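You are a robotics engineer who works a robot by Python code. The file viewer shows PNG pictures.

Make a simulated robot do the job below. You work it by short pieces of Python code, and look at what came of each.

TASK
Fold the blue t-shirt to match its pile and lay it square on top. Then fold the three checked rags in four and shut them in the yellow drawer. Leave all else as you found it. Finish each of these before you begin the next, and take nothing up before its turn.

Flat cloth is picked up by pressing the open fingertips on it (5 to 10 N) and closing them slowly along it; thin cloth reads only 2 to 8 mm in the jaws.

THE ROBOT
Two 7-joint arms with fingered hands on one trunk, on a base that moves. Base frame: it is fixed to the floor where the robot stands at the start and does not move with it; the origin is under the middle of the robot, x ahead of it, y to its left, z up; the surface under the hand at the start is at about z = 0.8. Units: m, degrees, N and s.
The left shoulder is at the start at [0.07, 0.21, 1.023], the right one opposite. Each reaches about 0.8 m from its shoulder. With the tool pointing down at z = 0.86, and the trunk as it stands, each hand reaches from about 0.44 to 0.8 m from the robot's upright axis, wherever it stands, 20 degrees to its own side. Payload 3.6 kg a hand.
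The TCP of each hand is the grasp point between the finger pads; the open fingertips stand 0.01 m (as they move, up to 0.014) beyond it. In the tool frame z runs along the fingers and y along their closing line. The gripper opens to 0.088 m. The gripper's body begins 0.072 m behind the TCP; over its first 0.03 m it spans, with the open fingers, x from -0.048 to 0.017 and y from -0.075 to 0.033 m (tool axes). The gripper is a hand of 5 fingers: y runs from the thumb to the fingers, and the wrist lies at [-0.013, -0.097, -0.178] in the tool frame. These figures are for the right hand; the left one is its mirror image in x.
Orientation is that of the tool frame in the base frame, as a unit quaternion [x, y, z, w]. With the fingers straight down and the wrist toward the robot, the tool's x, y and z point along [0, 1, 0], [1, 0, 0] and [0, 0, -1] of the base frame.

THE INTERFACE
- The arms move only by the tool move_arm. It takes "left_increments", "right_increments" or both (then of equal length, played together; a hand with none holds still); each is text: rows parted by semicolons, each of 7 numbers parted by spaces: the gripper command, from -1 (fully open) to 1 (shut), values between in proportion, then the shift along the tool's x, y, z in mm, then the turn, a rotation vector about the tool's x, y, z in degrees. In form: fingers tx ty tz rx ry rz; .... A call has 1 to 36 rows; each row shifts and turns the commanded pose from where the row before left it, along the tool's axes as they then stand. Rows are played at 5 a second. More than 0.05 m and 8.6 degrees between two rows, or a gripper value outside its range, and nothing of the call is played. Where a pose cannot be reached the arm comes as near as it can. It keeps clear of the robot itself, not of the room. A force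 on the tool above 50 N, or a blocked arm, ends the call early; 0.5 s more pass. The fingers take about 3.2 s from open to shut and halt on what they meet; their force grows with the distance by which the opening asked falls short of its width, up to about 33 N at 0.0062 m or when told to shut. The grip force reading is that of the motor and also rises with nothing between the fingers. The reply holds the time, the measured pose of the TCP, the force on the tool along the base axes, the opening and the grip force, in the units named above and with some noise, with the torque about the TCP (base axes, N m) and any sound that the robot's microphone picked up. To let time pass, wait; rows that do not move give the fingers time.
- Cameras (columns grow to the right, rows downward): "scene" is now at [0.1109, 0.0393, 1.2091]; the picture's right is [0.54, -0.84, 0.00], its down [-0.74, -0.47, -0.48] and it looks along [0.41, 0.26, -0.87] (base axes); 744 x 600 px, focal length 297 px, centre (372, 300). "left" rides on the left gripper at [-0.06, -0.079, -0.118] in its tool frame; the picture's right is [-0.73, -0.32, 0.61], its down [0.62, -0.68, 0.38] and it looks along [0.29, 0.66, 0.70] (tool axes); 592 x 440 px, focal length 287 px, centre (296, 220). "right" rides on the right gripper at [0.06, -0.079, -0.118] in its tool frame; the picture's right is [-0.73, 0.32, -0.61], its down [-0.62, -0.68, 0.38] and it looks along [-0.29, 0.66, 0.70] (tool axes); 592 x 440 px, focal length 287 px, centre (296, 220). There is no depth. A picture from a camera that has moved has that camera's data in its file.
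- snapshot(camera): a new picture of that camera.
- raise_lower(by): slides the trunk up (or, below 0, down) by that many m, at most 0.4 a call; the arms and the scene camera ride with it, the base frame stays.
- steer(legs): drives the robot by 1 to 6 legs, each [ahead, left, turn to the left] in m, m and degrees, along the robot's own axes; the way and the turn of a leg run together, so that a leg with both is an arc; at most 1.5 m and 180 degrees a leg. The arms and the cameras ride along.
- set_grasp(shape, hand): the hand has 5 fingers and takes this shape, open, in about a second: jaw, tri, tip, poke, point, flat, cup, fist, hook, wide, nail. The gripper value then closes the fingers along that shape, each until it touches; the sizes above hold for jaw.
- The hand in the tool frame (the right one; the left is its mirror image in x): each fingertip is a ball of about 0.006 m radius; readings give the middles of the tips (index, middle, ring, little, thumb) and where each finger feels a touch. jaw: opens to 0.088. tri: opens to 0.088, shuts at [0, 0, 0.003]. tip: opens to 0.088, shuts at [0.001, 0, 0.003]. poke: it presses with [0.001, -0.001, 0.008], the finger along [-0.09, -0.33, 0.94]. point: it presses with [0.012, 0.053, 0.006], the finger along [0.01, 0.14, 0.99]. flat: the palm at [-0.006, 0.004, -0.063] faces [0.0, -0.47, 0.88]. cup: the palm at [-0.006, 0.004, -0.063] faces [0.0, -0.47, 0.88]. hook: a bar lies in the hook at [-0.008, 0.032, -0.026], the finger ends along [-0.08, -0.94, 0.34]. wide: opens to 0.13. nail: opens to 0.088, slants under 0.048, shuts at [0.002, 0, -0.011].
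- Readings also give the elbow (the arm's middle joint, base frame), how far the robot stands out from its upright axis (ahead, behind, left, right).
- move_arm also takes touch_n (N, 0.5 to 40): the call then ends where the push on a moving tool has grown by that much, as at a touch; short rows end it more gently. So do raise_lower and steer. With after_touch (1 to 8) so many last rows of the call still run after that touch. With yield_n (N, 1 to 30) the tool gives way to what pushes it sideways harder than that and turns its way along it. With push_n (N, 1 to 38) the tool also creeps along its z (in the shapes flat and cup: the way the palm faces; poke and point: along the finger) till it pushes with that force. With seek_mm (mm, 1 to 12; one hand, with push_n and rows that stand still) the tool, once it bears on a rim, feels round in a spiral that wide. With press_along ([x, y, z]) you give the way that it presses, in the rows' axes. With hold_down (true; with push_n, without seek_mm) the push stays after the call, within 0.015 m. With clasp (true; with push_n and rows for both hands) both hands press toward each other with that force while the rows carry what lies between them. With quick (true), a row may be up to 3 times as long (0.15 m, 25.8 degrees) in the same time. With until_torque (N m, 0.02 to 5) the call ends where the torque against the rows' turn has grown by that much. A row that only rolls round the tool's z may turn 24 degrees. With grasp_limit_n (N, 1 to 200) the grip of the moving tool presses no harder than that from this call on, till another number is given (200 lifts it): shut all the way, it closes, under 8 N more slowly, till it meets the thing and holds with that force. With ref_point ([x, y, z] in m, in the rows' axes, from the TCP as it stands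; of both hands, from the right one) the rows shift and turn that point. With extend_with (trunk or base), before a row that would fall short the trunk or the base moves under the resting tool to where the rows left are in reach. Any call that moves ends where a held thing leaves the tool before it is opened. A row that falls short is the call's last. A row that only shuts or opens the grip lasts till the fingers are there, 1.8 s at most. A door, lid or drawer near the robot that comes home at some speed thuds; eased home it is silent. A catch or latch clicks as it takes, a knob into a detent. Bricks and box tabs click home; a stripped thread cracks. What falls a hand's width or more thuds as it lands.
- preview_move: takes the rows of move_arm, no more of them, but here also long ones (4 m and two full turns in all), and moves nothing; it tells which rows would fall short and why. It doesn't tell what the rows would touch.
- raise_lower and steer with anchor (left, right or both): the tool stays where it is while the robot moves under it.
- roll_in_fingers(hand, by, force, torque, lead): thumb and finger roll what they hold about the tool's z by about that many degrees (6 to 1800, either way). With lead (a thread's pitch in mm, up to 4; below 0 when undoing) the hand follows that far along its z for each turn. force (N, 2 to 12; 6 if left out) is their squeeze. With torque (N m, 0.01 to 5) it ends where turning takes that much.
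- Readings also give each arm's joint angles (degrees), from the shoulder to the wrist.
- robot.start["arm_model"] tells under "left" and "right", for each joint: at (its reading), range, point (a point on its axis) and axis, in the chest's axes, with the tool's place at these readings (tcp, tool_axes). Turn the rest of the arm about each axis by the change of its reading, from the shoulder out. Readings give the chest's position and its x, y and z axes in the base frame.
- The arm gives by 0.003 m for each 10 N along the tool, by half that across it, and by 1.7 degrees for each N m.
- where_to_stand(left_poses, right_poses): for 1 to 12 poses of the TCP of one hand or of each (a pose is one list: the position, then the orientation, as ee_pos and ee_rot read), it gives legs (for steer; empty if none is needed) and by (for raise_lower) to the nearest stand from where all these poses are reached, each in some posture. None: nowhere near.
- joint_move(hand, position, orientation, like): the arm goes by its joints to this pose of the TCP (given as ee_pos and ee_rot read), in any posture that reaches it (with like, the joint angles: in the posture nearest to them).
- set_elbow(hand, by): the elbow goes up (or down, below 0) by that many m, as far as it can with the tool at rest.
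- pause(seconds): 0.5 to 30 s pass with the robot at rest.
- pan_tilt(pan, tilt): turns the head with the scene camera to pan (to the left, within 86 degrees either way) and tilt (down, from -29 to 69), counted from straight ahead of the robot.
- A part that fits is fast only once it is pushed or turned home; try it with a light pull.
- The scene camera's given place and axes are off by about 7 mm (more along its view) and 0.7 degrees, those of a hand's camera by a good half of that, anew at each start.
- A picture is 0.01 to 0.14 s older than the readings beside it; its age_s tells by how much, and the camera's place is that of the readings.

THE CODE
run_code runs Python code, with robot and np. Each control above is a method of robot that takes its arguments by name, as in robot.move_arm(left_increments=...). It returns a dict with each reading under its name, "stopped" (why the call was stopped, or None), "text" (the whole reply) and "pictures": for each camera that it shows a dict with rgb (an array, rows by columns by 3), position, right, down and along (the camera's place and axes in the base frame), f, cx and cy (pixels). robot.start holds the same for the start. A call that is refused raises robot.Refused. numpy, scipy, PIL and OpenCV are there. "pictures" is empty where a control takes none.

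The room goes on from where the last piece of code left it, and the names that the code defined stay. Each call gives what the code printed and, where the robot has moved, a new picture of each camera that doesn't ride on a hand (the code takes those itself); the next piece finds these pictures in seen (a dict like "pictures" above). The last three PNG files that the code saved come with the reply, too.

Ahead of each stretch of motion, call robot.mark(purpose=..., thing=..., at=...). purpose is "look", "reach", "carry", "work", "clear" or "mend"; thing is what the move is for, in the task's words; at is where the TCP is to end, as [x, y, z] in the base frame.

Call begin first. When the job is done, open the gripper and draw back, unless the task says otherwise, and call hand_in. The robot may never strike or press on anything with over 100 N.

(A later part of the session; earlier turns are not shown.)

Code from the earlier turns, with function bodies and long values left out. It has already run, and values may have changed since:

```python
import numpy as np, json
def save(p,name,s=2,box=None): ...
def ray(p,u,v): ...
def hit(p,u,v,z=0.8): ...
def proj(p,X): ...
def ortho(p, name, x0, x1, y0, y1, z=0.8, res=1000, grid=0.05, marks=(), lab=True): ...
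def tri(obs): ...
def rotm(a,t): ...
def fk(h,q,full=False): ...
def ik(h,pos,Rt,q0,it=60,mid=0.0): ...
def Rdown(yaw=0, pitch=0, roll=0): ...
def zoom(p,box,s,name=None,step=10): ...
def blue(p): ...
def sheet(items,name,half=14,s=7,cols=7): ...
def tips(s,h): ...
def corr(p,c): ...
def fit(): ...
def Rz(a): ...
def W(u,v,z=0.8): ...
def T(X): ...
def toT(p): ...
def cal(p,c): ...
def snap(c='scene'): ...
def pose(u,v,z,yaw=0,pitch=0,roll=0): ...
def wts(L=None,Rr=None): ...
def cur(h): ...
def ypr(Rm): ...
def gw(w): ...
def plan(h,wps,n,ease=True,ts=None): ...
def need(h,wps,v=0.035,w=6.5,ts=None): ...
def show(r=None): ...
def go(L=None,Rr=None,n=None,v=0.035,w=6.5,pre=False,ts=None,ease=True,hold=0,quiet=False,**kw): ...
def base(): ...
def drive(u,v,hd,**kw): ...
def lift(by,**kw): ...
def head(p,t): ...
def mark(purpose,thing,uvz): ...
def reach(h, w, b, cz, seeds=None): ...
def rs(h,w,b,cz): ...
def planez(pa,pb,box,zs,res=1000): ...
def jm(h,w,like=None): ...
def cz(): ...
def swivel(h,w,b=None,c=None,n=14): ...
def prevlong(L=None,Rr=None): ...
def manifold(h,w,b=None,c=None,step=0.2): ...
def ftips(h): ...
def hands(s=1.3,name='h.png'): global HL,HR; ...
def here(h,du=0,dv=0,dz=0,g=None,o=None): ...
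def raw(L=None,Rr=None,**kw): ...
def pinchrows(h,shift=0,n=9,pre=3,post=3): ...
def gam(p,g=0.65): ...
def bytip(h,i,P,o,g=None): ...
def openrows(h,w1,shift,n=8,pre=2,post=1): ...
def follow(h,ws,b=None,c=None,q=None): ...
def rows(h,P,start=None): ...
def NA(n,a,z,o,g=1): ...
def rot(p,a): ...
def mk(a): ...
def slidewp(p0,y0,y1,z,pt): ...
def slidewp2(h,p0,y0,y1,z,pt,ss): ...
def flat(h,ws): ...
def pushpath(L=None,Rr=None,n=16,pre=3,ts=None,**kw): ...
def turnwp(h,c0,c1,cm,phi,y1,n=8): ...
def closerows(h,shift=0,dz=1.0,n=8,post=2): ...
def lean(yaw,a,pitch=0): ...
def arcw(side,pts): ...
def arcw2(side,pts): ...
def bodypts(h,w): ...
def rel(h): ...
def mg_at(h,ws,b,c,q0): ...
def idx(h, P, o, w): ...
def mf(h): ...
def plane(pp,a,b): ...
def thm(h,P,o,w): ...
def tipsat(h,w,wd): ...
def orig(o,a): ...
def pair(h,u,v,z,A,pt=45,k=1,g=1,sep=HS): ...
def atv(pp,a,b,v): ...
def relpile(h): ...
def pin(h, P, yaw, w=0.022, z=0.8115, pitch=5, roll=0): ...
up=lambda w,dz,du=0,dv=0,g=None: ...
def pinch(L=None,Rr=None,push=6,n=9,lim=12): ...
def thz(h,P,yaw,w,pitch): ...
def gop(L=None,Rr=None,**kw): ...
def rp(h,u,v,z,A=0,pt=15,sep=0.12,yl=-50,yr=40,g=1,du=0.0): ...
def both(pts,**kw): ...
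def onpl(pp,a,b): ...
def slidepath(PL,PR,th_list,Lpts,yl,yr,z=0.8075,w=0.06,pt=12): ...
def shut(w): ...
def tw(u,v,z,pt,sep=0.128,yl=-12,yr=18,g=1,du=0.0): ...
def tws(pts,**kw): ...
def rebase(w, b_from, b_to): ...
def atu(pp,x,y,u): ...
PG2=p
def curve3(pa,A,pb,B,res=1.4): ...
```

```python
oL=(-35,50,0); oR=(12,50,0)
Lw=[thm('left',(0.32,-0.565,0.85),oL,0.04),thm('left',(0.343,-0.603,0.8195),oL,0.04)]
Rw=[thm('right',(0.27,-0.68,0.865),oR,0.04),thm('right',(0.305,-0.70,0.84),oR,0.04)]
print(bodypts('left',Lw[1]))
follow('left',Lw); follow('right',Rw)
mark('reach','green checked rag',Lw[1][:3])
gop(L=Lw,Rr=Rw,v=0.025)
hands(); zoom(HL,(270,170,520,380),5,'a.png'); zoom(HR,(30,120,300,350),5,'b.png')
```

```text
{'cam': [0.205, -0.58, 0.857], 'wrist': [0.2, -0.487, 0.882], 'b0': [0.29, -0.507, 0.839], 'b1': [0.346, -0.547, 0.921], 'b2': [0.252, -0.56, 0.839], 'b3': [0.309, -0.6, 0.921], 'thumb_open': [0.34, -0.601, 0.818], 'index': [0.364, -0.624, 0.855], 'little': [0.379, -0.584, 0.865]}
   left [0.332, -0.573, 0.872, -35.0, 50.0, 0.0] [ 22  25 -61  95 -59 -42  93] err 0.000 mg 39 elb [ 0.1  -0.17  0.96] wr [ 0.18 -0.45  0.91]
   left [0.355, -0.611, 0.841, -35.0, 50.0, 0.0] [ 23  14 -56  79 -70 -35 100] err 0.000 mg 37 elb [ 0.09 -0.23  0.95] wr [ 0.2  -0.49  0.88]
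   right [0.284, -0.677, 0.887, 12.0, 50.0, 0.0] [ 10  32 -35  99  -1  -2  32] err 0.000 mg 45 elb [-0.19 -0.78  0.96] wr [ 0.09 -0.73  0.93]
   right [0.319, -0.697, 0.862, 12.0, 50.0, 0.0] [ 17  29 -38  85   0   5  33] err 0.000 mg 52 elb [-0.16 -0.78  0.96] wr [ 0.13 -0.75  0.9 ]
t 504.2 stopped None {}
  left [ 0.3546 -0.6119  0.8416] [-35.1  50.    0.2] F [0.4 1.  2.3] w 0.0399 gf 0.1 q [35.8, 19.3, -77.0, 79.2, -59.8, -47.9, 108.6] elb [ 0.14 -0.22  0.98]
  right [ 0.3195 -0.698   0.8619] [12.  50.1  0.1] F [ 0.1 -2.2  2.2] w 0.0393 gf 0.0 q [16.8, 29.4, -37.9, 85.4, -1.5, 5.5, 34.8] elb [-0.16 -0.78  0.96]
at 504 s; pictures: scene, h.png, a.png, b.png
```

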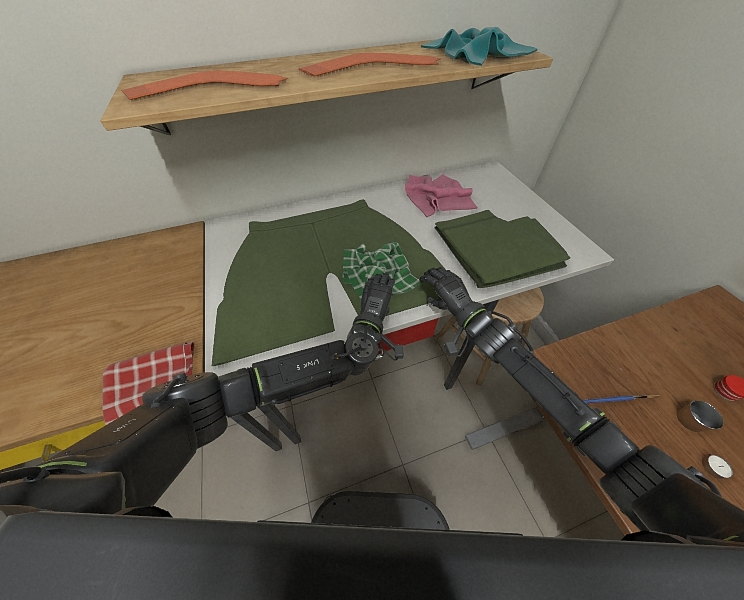

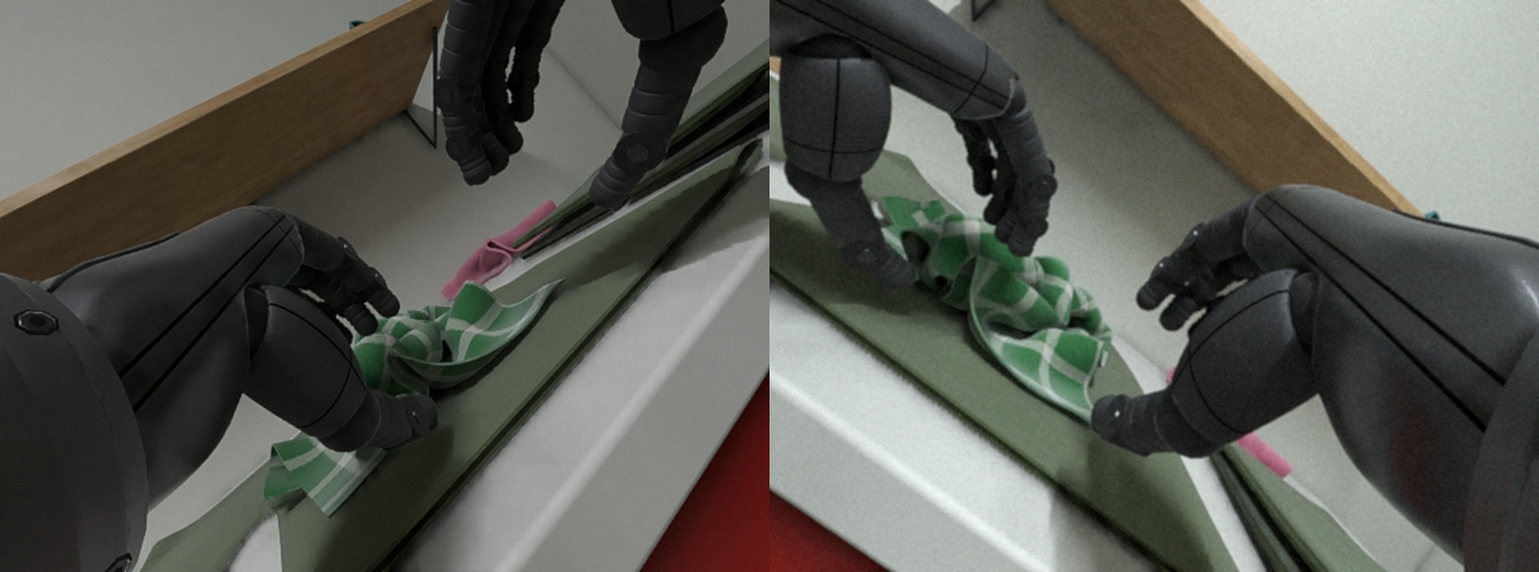

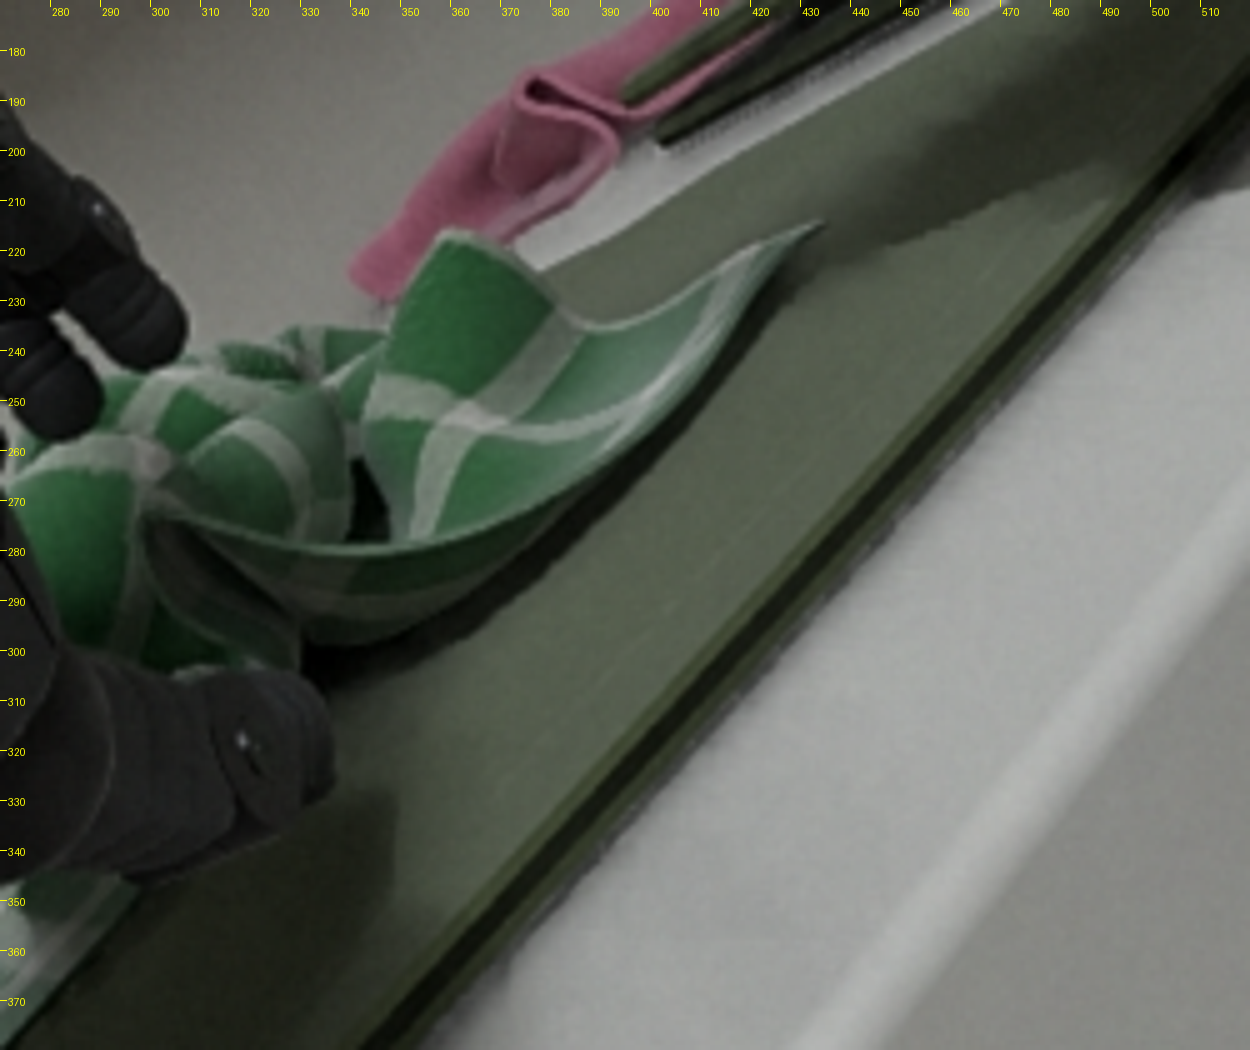

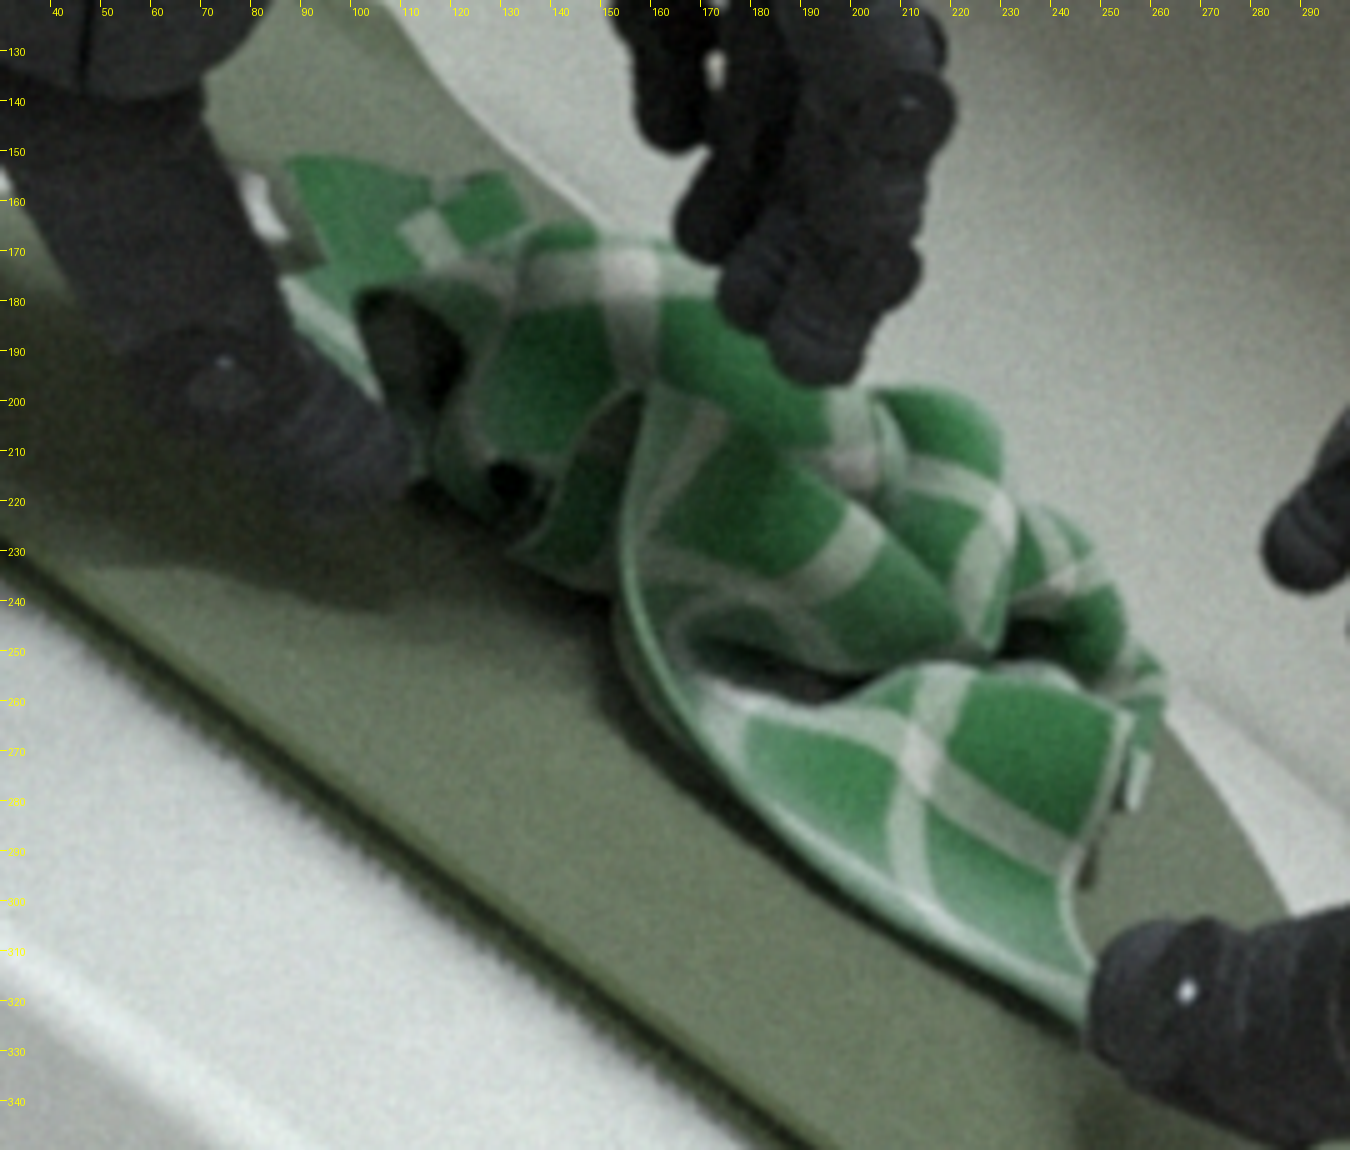

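```python
for nm,l,r in [('top',(299,271),(158,199)),('stripe',(337,280),(155,231)),('stripe2',(392,260),(214,305)),('low',(322,303),(133,229)),('cross2',(364,253),(214,274))]:
    print(nm,tri([(HL,*l),(HR,*r)]))
print(ftips('left')[4],proj(HL,ftips('left')[4]),proj(HR,ftips('left')[4]))
for P in [(0.362,-0.619,0.819),(0.376,-0.626,0.821),(0.376,-0.620,0.835)]:
    print(P,proj(HL,np.array(P))[0],proj(HR,np.array(P))[0])
```

```text
top (array([ 0.36249215, -0.61246184,  0.84111501]), [array([3.1, 2.5]), array([ 1.9, -3.1])])
stripe (array([ 0.35877892, -0.62525155,  0.82437253]), [array([2. , 1.6]), array([ 1.4, -1.9])])
stripe2 (array([ 0.40819999, -0.68586825,  0.79544048]), [array([3.4, 2.4]), array([ 2.1, -3.5])])
low (array([ 0.36531128, -0.61205605,  0.81715786]), [array([5., 4.]), array([ 3.3, -4.8])])
cross2 (array([ 0.4055269 , -0.66987286,  0.81513537]), [array([3. , 2.2]), array([ 1.9, -3.1])])
[ 0.34210221 -0.60284061  0.81994226] (array([324.05493456, 317.6188248 ]), np.float64(0.1399463258604598)) (array([107.69556489, 211.07234365]), np.float64(0.1613407826264661))
(0.362, -0.619, 0.819) [335.41828619 296.39975238] [144.7784819  229.11737514]
(0.376, -0.626, 0.821) [333.97486288 286.06954098] [163.57047328 232.47060334]
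(0.376, -0.62, 0.835) [312.67654114 274.71959757] [170.05717018 211.22771809]
at 504 s; pictures: none, as the robot has not moved
```

```python
Lw=[thm('left',(0.357,-0.617,0.8158),oL,0.04),thm('left',(0.371,-0.623,0.818),oL,0.04),thm('left',(0.377,-0.623,0.835),oL,0.032)]
gop(L=Lw,v=0.008)
hands(); zoom(HL,(250,170,500,380),5,'a.png'); zoom(HR,(30,100,300,350),4,'b.png')
```

```text
t 506.7 stopped None {}
  left [ 0.3878 -0.629   0.8535] [-35.2  50.    0.4] F [0.7 0.8 1.9] w 0.0294 gf 0.0 q [40.3, 16.3, -76.7, 72.5, -57.8, -44.4, 110.0] elb [ 0.15 -0.24  1.  ]
  right [ 0.3193 -0.6978  0.8619] [12.  50.1  0.1] F [ 0.2 -2.2  2.1] w 0.0393 gf 0.1 q [16.8, 29.5, -37.9, 85.5, -1.5, 5.4, 34.8] elb [-0.16 -0.78  0.96]
at 507 s; pictures: scene, h.png, a.png, b.png
```

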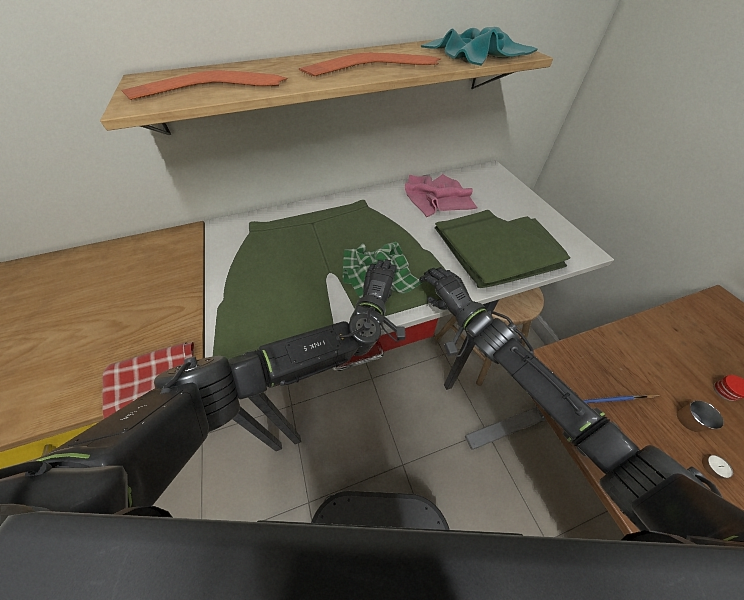

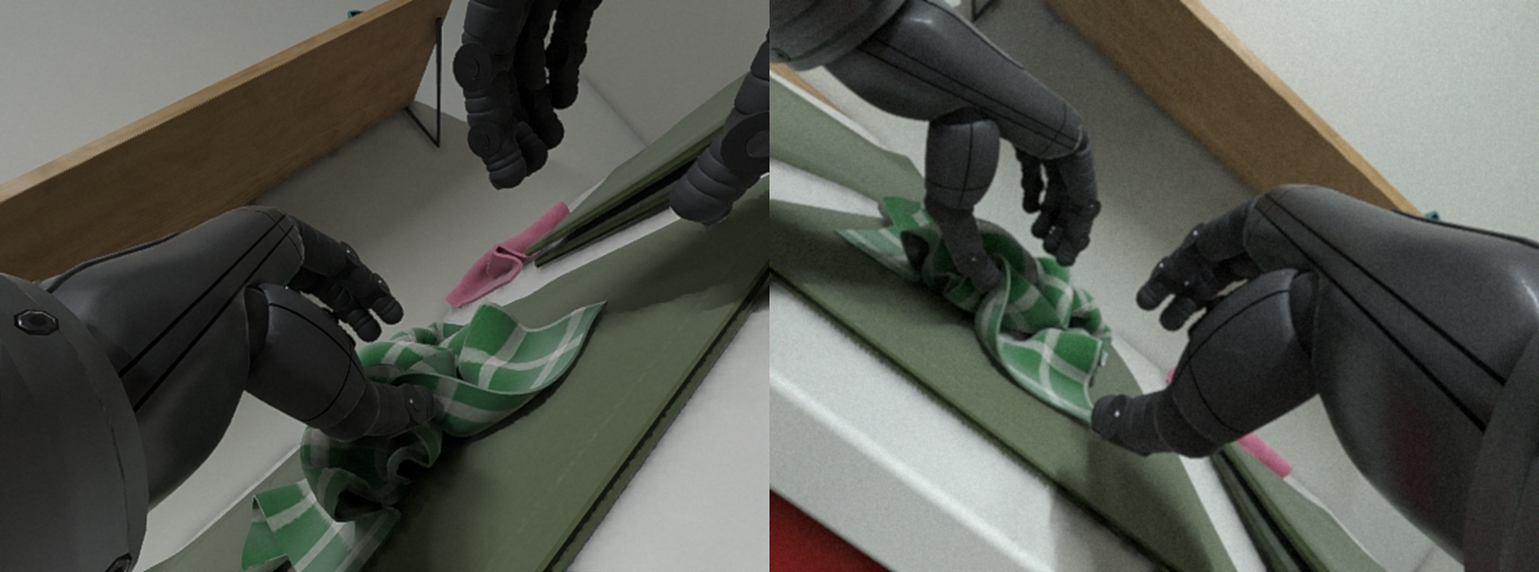

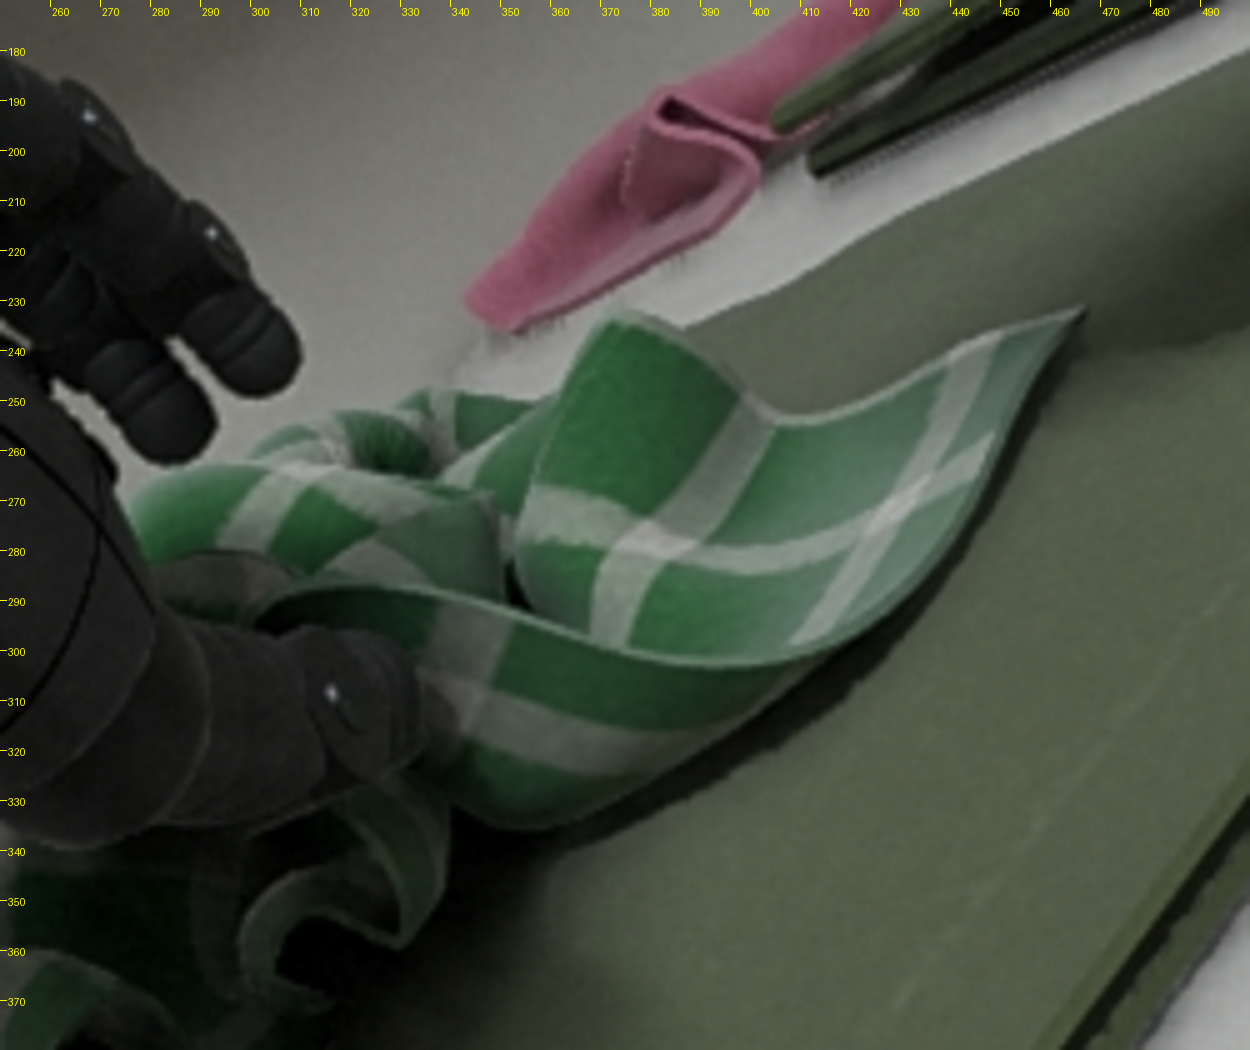

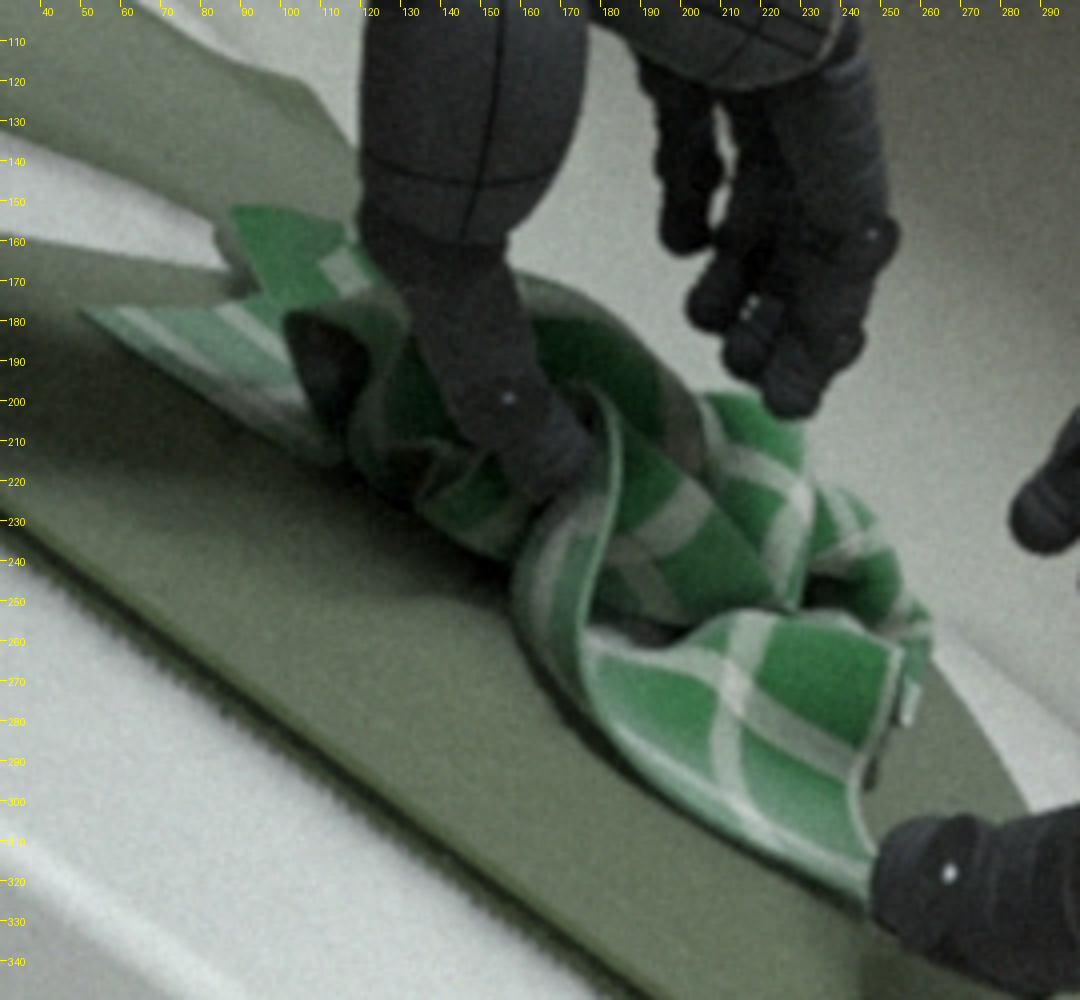

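```python
P=(0.379,-0.624,0.834)
Lw=[thm('left',P,(-35,41,0),0.026),thm('left',P,(-35,36,0),0.013),shut(thm('left',P,(-35,36,0),0.001))]
gop(L=Lw,n=9,ts=[0.35,0.7,1.0],ease=False,hold=2,grasp_limit_n=12)
hands(); zoom(HL,(250,170,500,380),5,'a.png'); zoom(HR,(30,100,300,350),4,'b.png')
```

```text
t 509.5 stopped None {}
  left [ 0.3821 -0.6264  0.8408] [-34.8  36.3  -0.5] F [0.5 0.8 1.1] w 0.0 gf 12.0 q [43.6, 17.8, -76.9, 77.2, -31.0, -43.3, 90.6] elb [ 0.17 -0.24  1.01]
  right [ 0.3193 -0.6979  0.862 ] [12.  50.1  0.1] F [ 0.1 -2.3  2. ] w 0.0393 gf 0.1 q [16.8, 29.5, -37.9, 85.5, -1.5, 5.4, 34.8] elb [-0.16 -0.78  0.96]
at 510 s; pictures: scene, h.png, a.png, b.png
```

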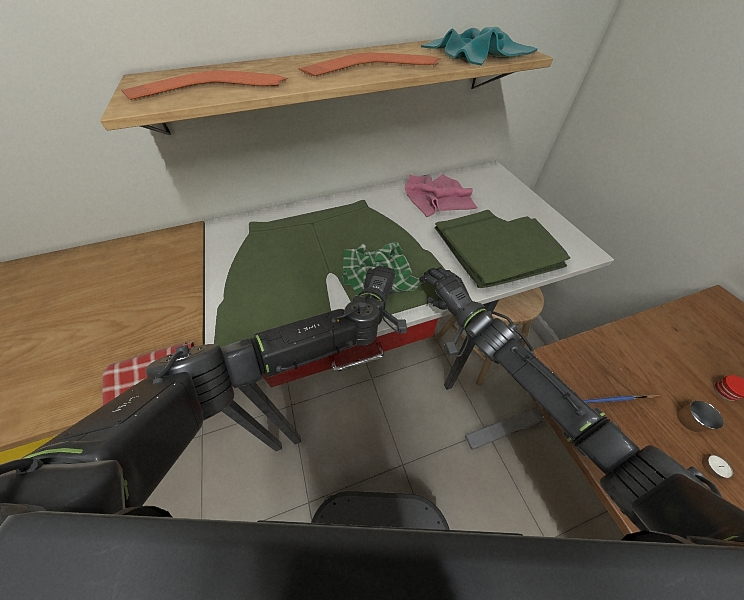

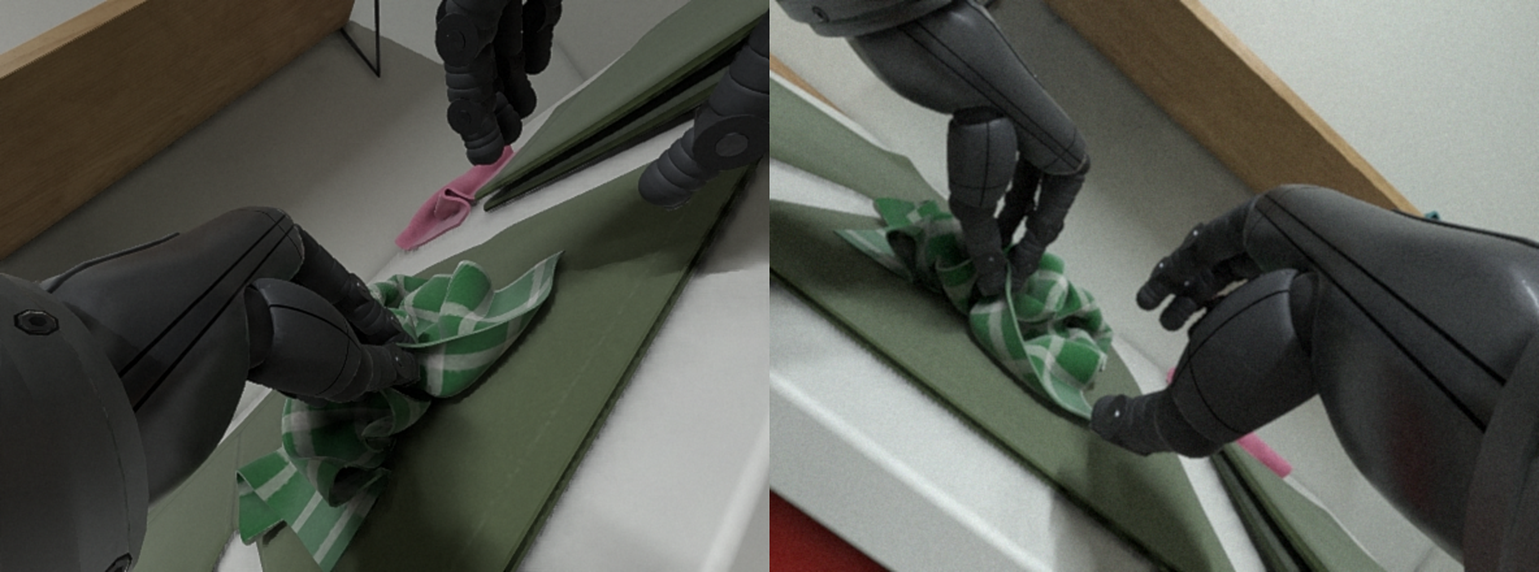

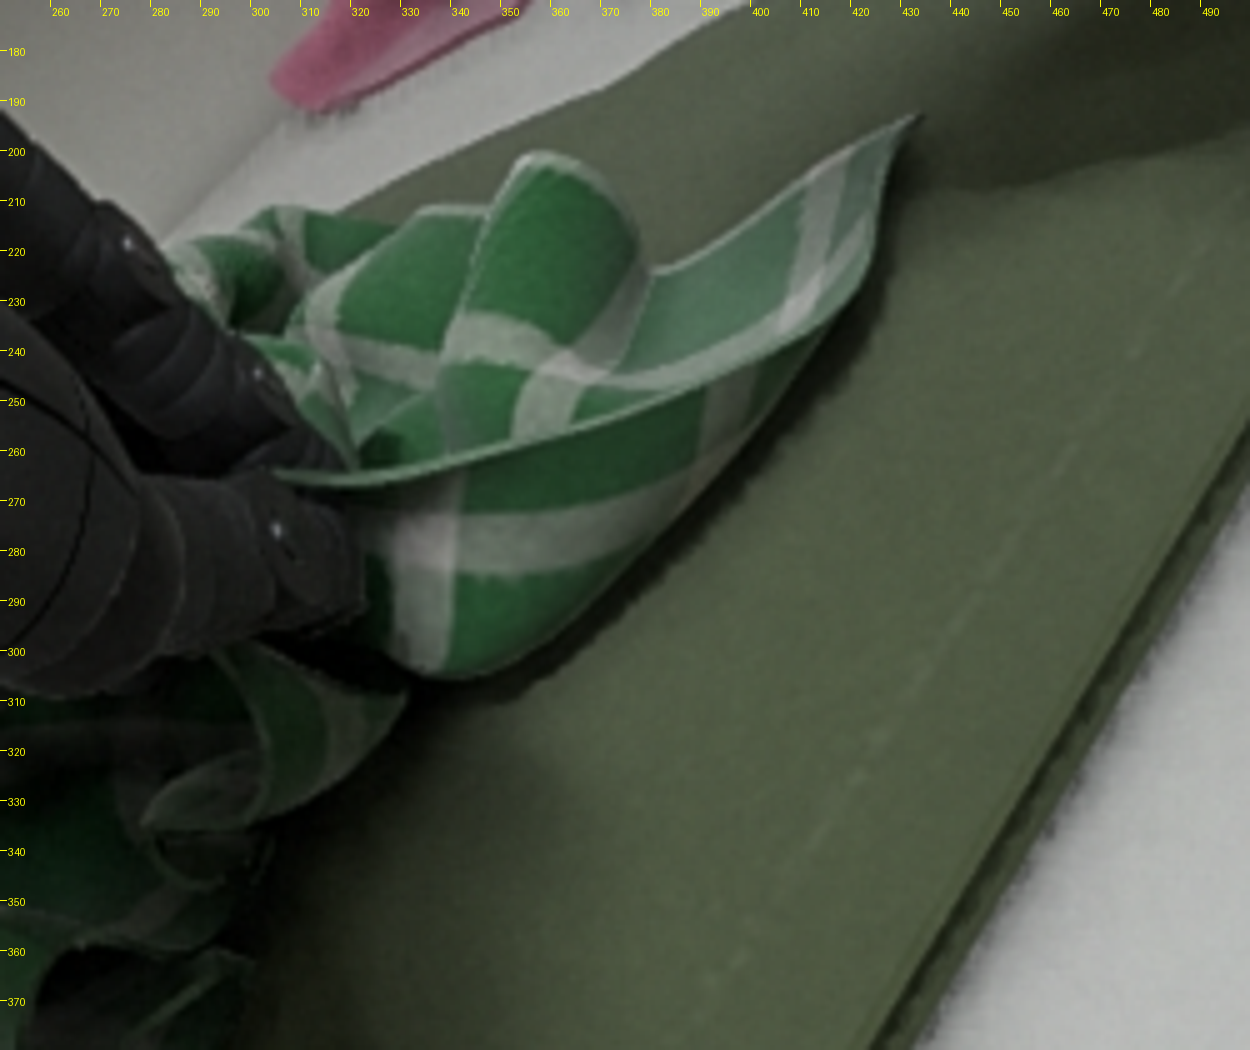

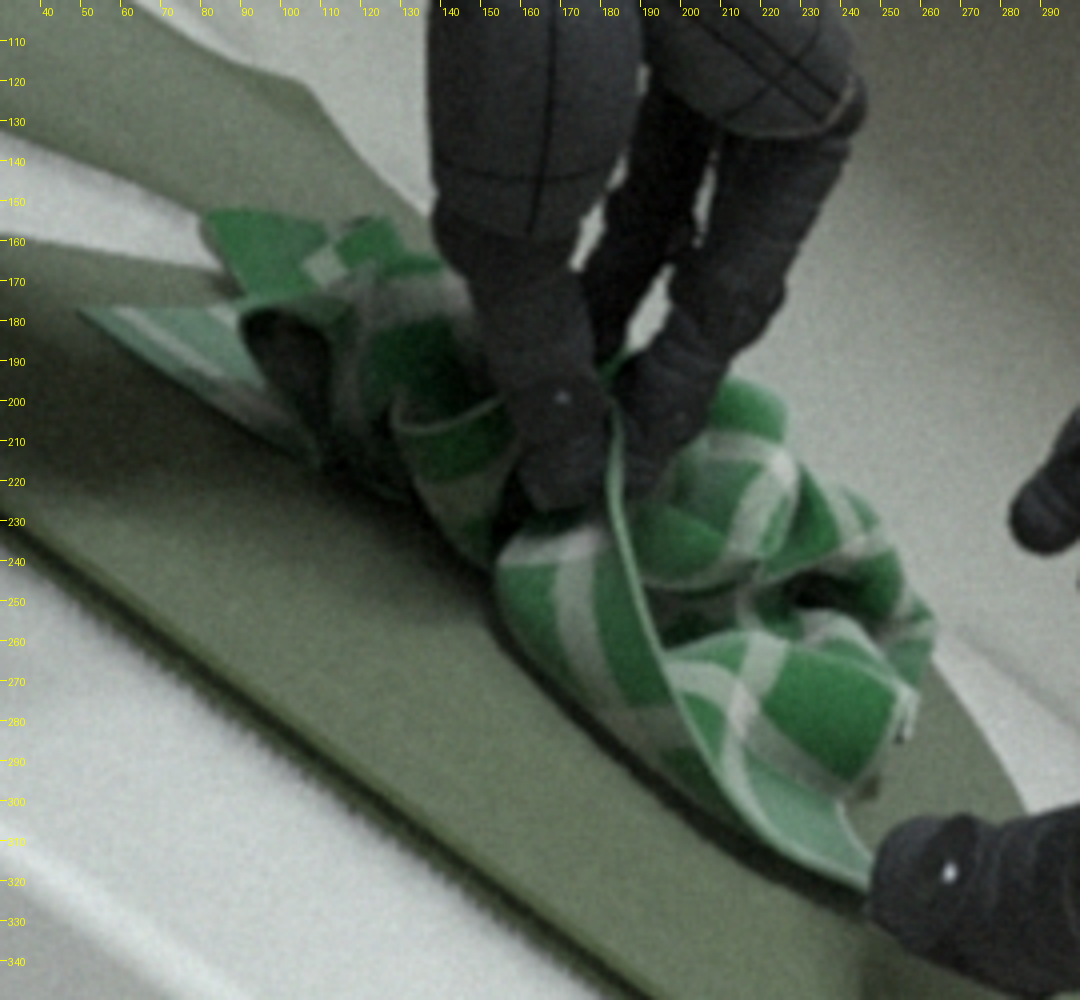

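```python
mark('work','green checked rag',(0.345,-0.605,0.905))
gop(L=[(0.372,-0.622,0.87,-30,42,0,1),(0.345,-0.605,0.905,-22,50,0,1)],v=0.018)
hands(); zoom(HL,(250,150,550,420),4,'a.png'); zoom(HR,(30,30,330,350),3.5,'b.png')
```

```text
t 511.6 stopped None {}
  left [ 0.3452 -0.6054  0.9053] [-21.8  49.7  -0.3] F [0.9 0.9 1.8] w 0.0 gf 11.6 q [37.2, 17.7, -75.3, 91.7, -47.7, -67.4, 92.5] elb [ 0.14 -0.23  0.99]
  right [ 0.3192 -0.698   0.862 ] [12.  50.1  0.1] F [ 0.1 -2.3  2.1] w 0.0393 gf 0.0 q [16.8, 29.5, -37.9, 85.4, -1.5, 5.4, 34.8] elb [-0.16 -0.78  0.96]
at 512 s; pictures: scene, h.png, a.png, b.png
```

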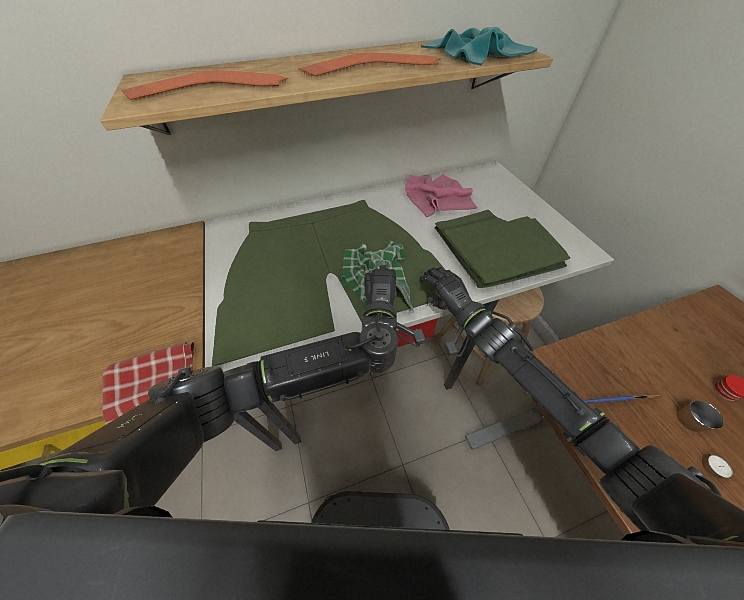

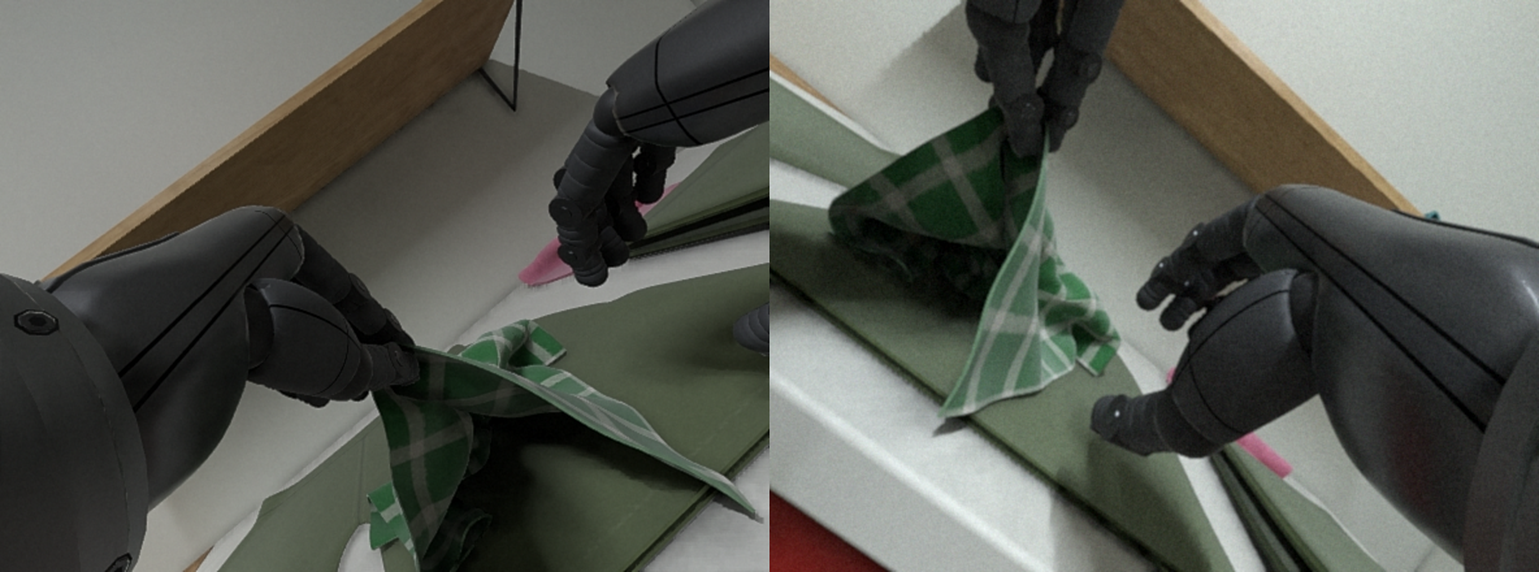

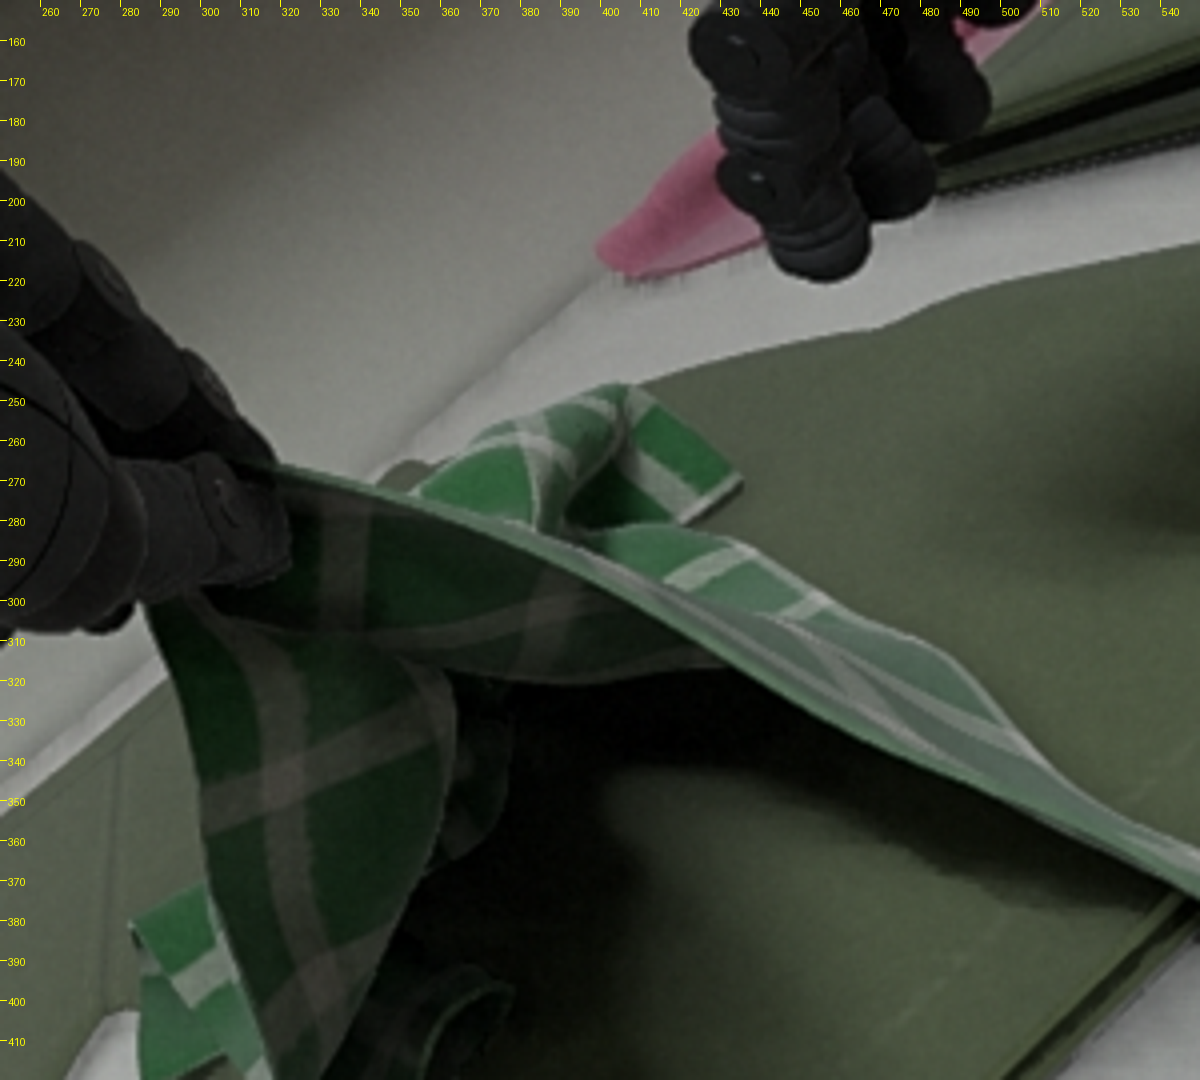

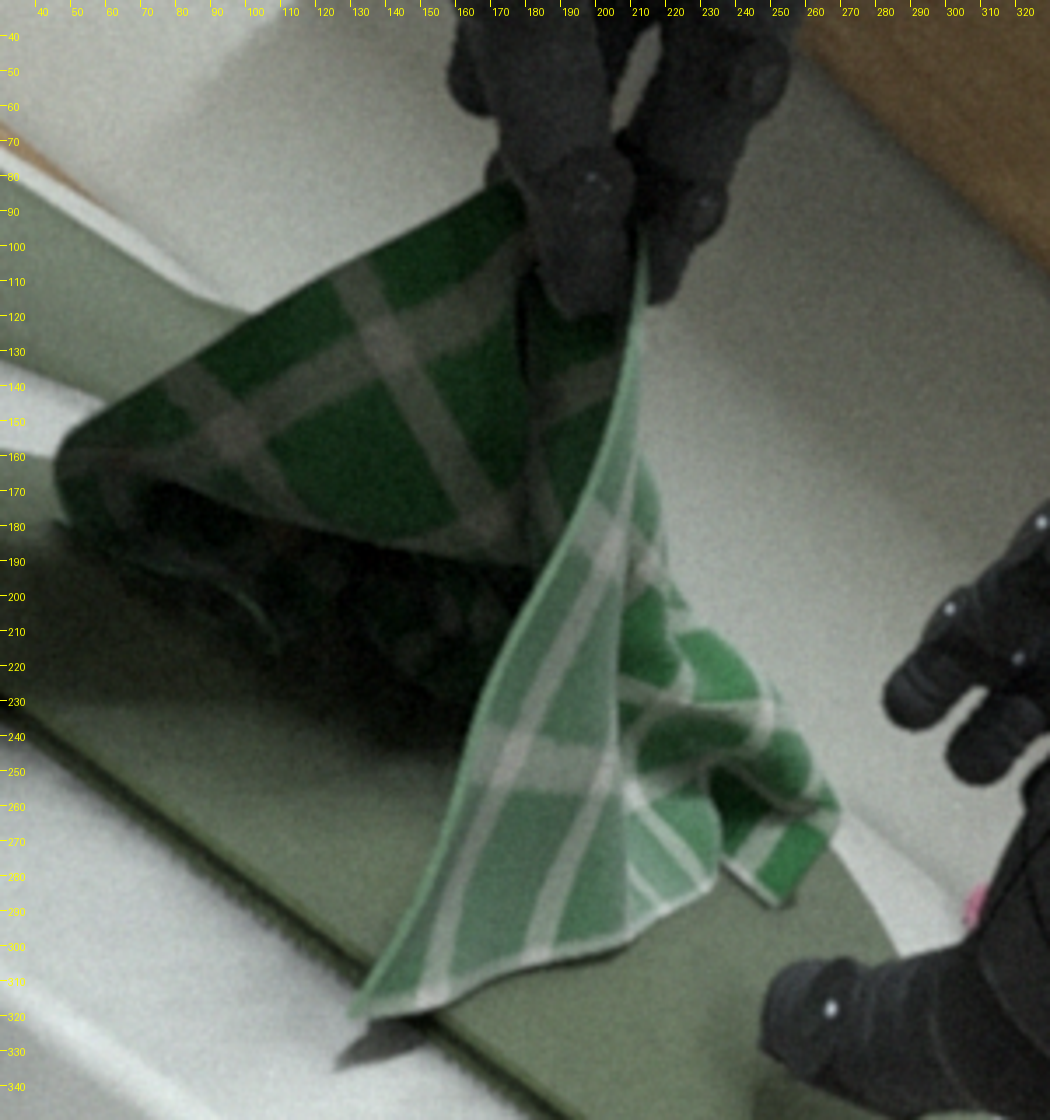

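```python
zoom(HL,(380,260,592,420),6,'a.png')
p=snap('scene'); zoom(p,(330,230,450,325),9,'b.png')
print(tri([(HL,582,399),(HR,129,321)]))
```

```text
(array([ 0.29972696, -0.65743794,  0.80410843]), [array([2.2, 4.7]), array([ 4. , -1.3])])
at 512 s; pictures: a.png, b.png
```

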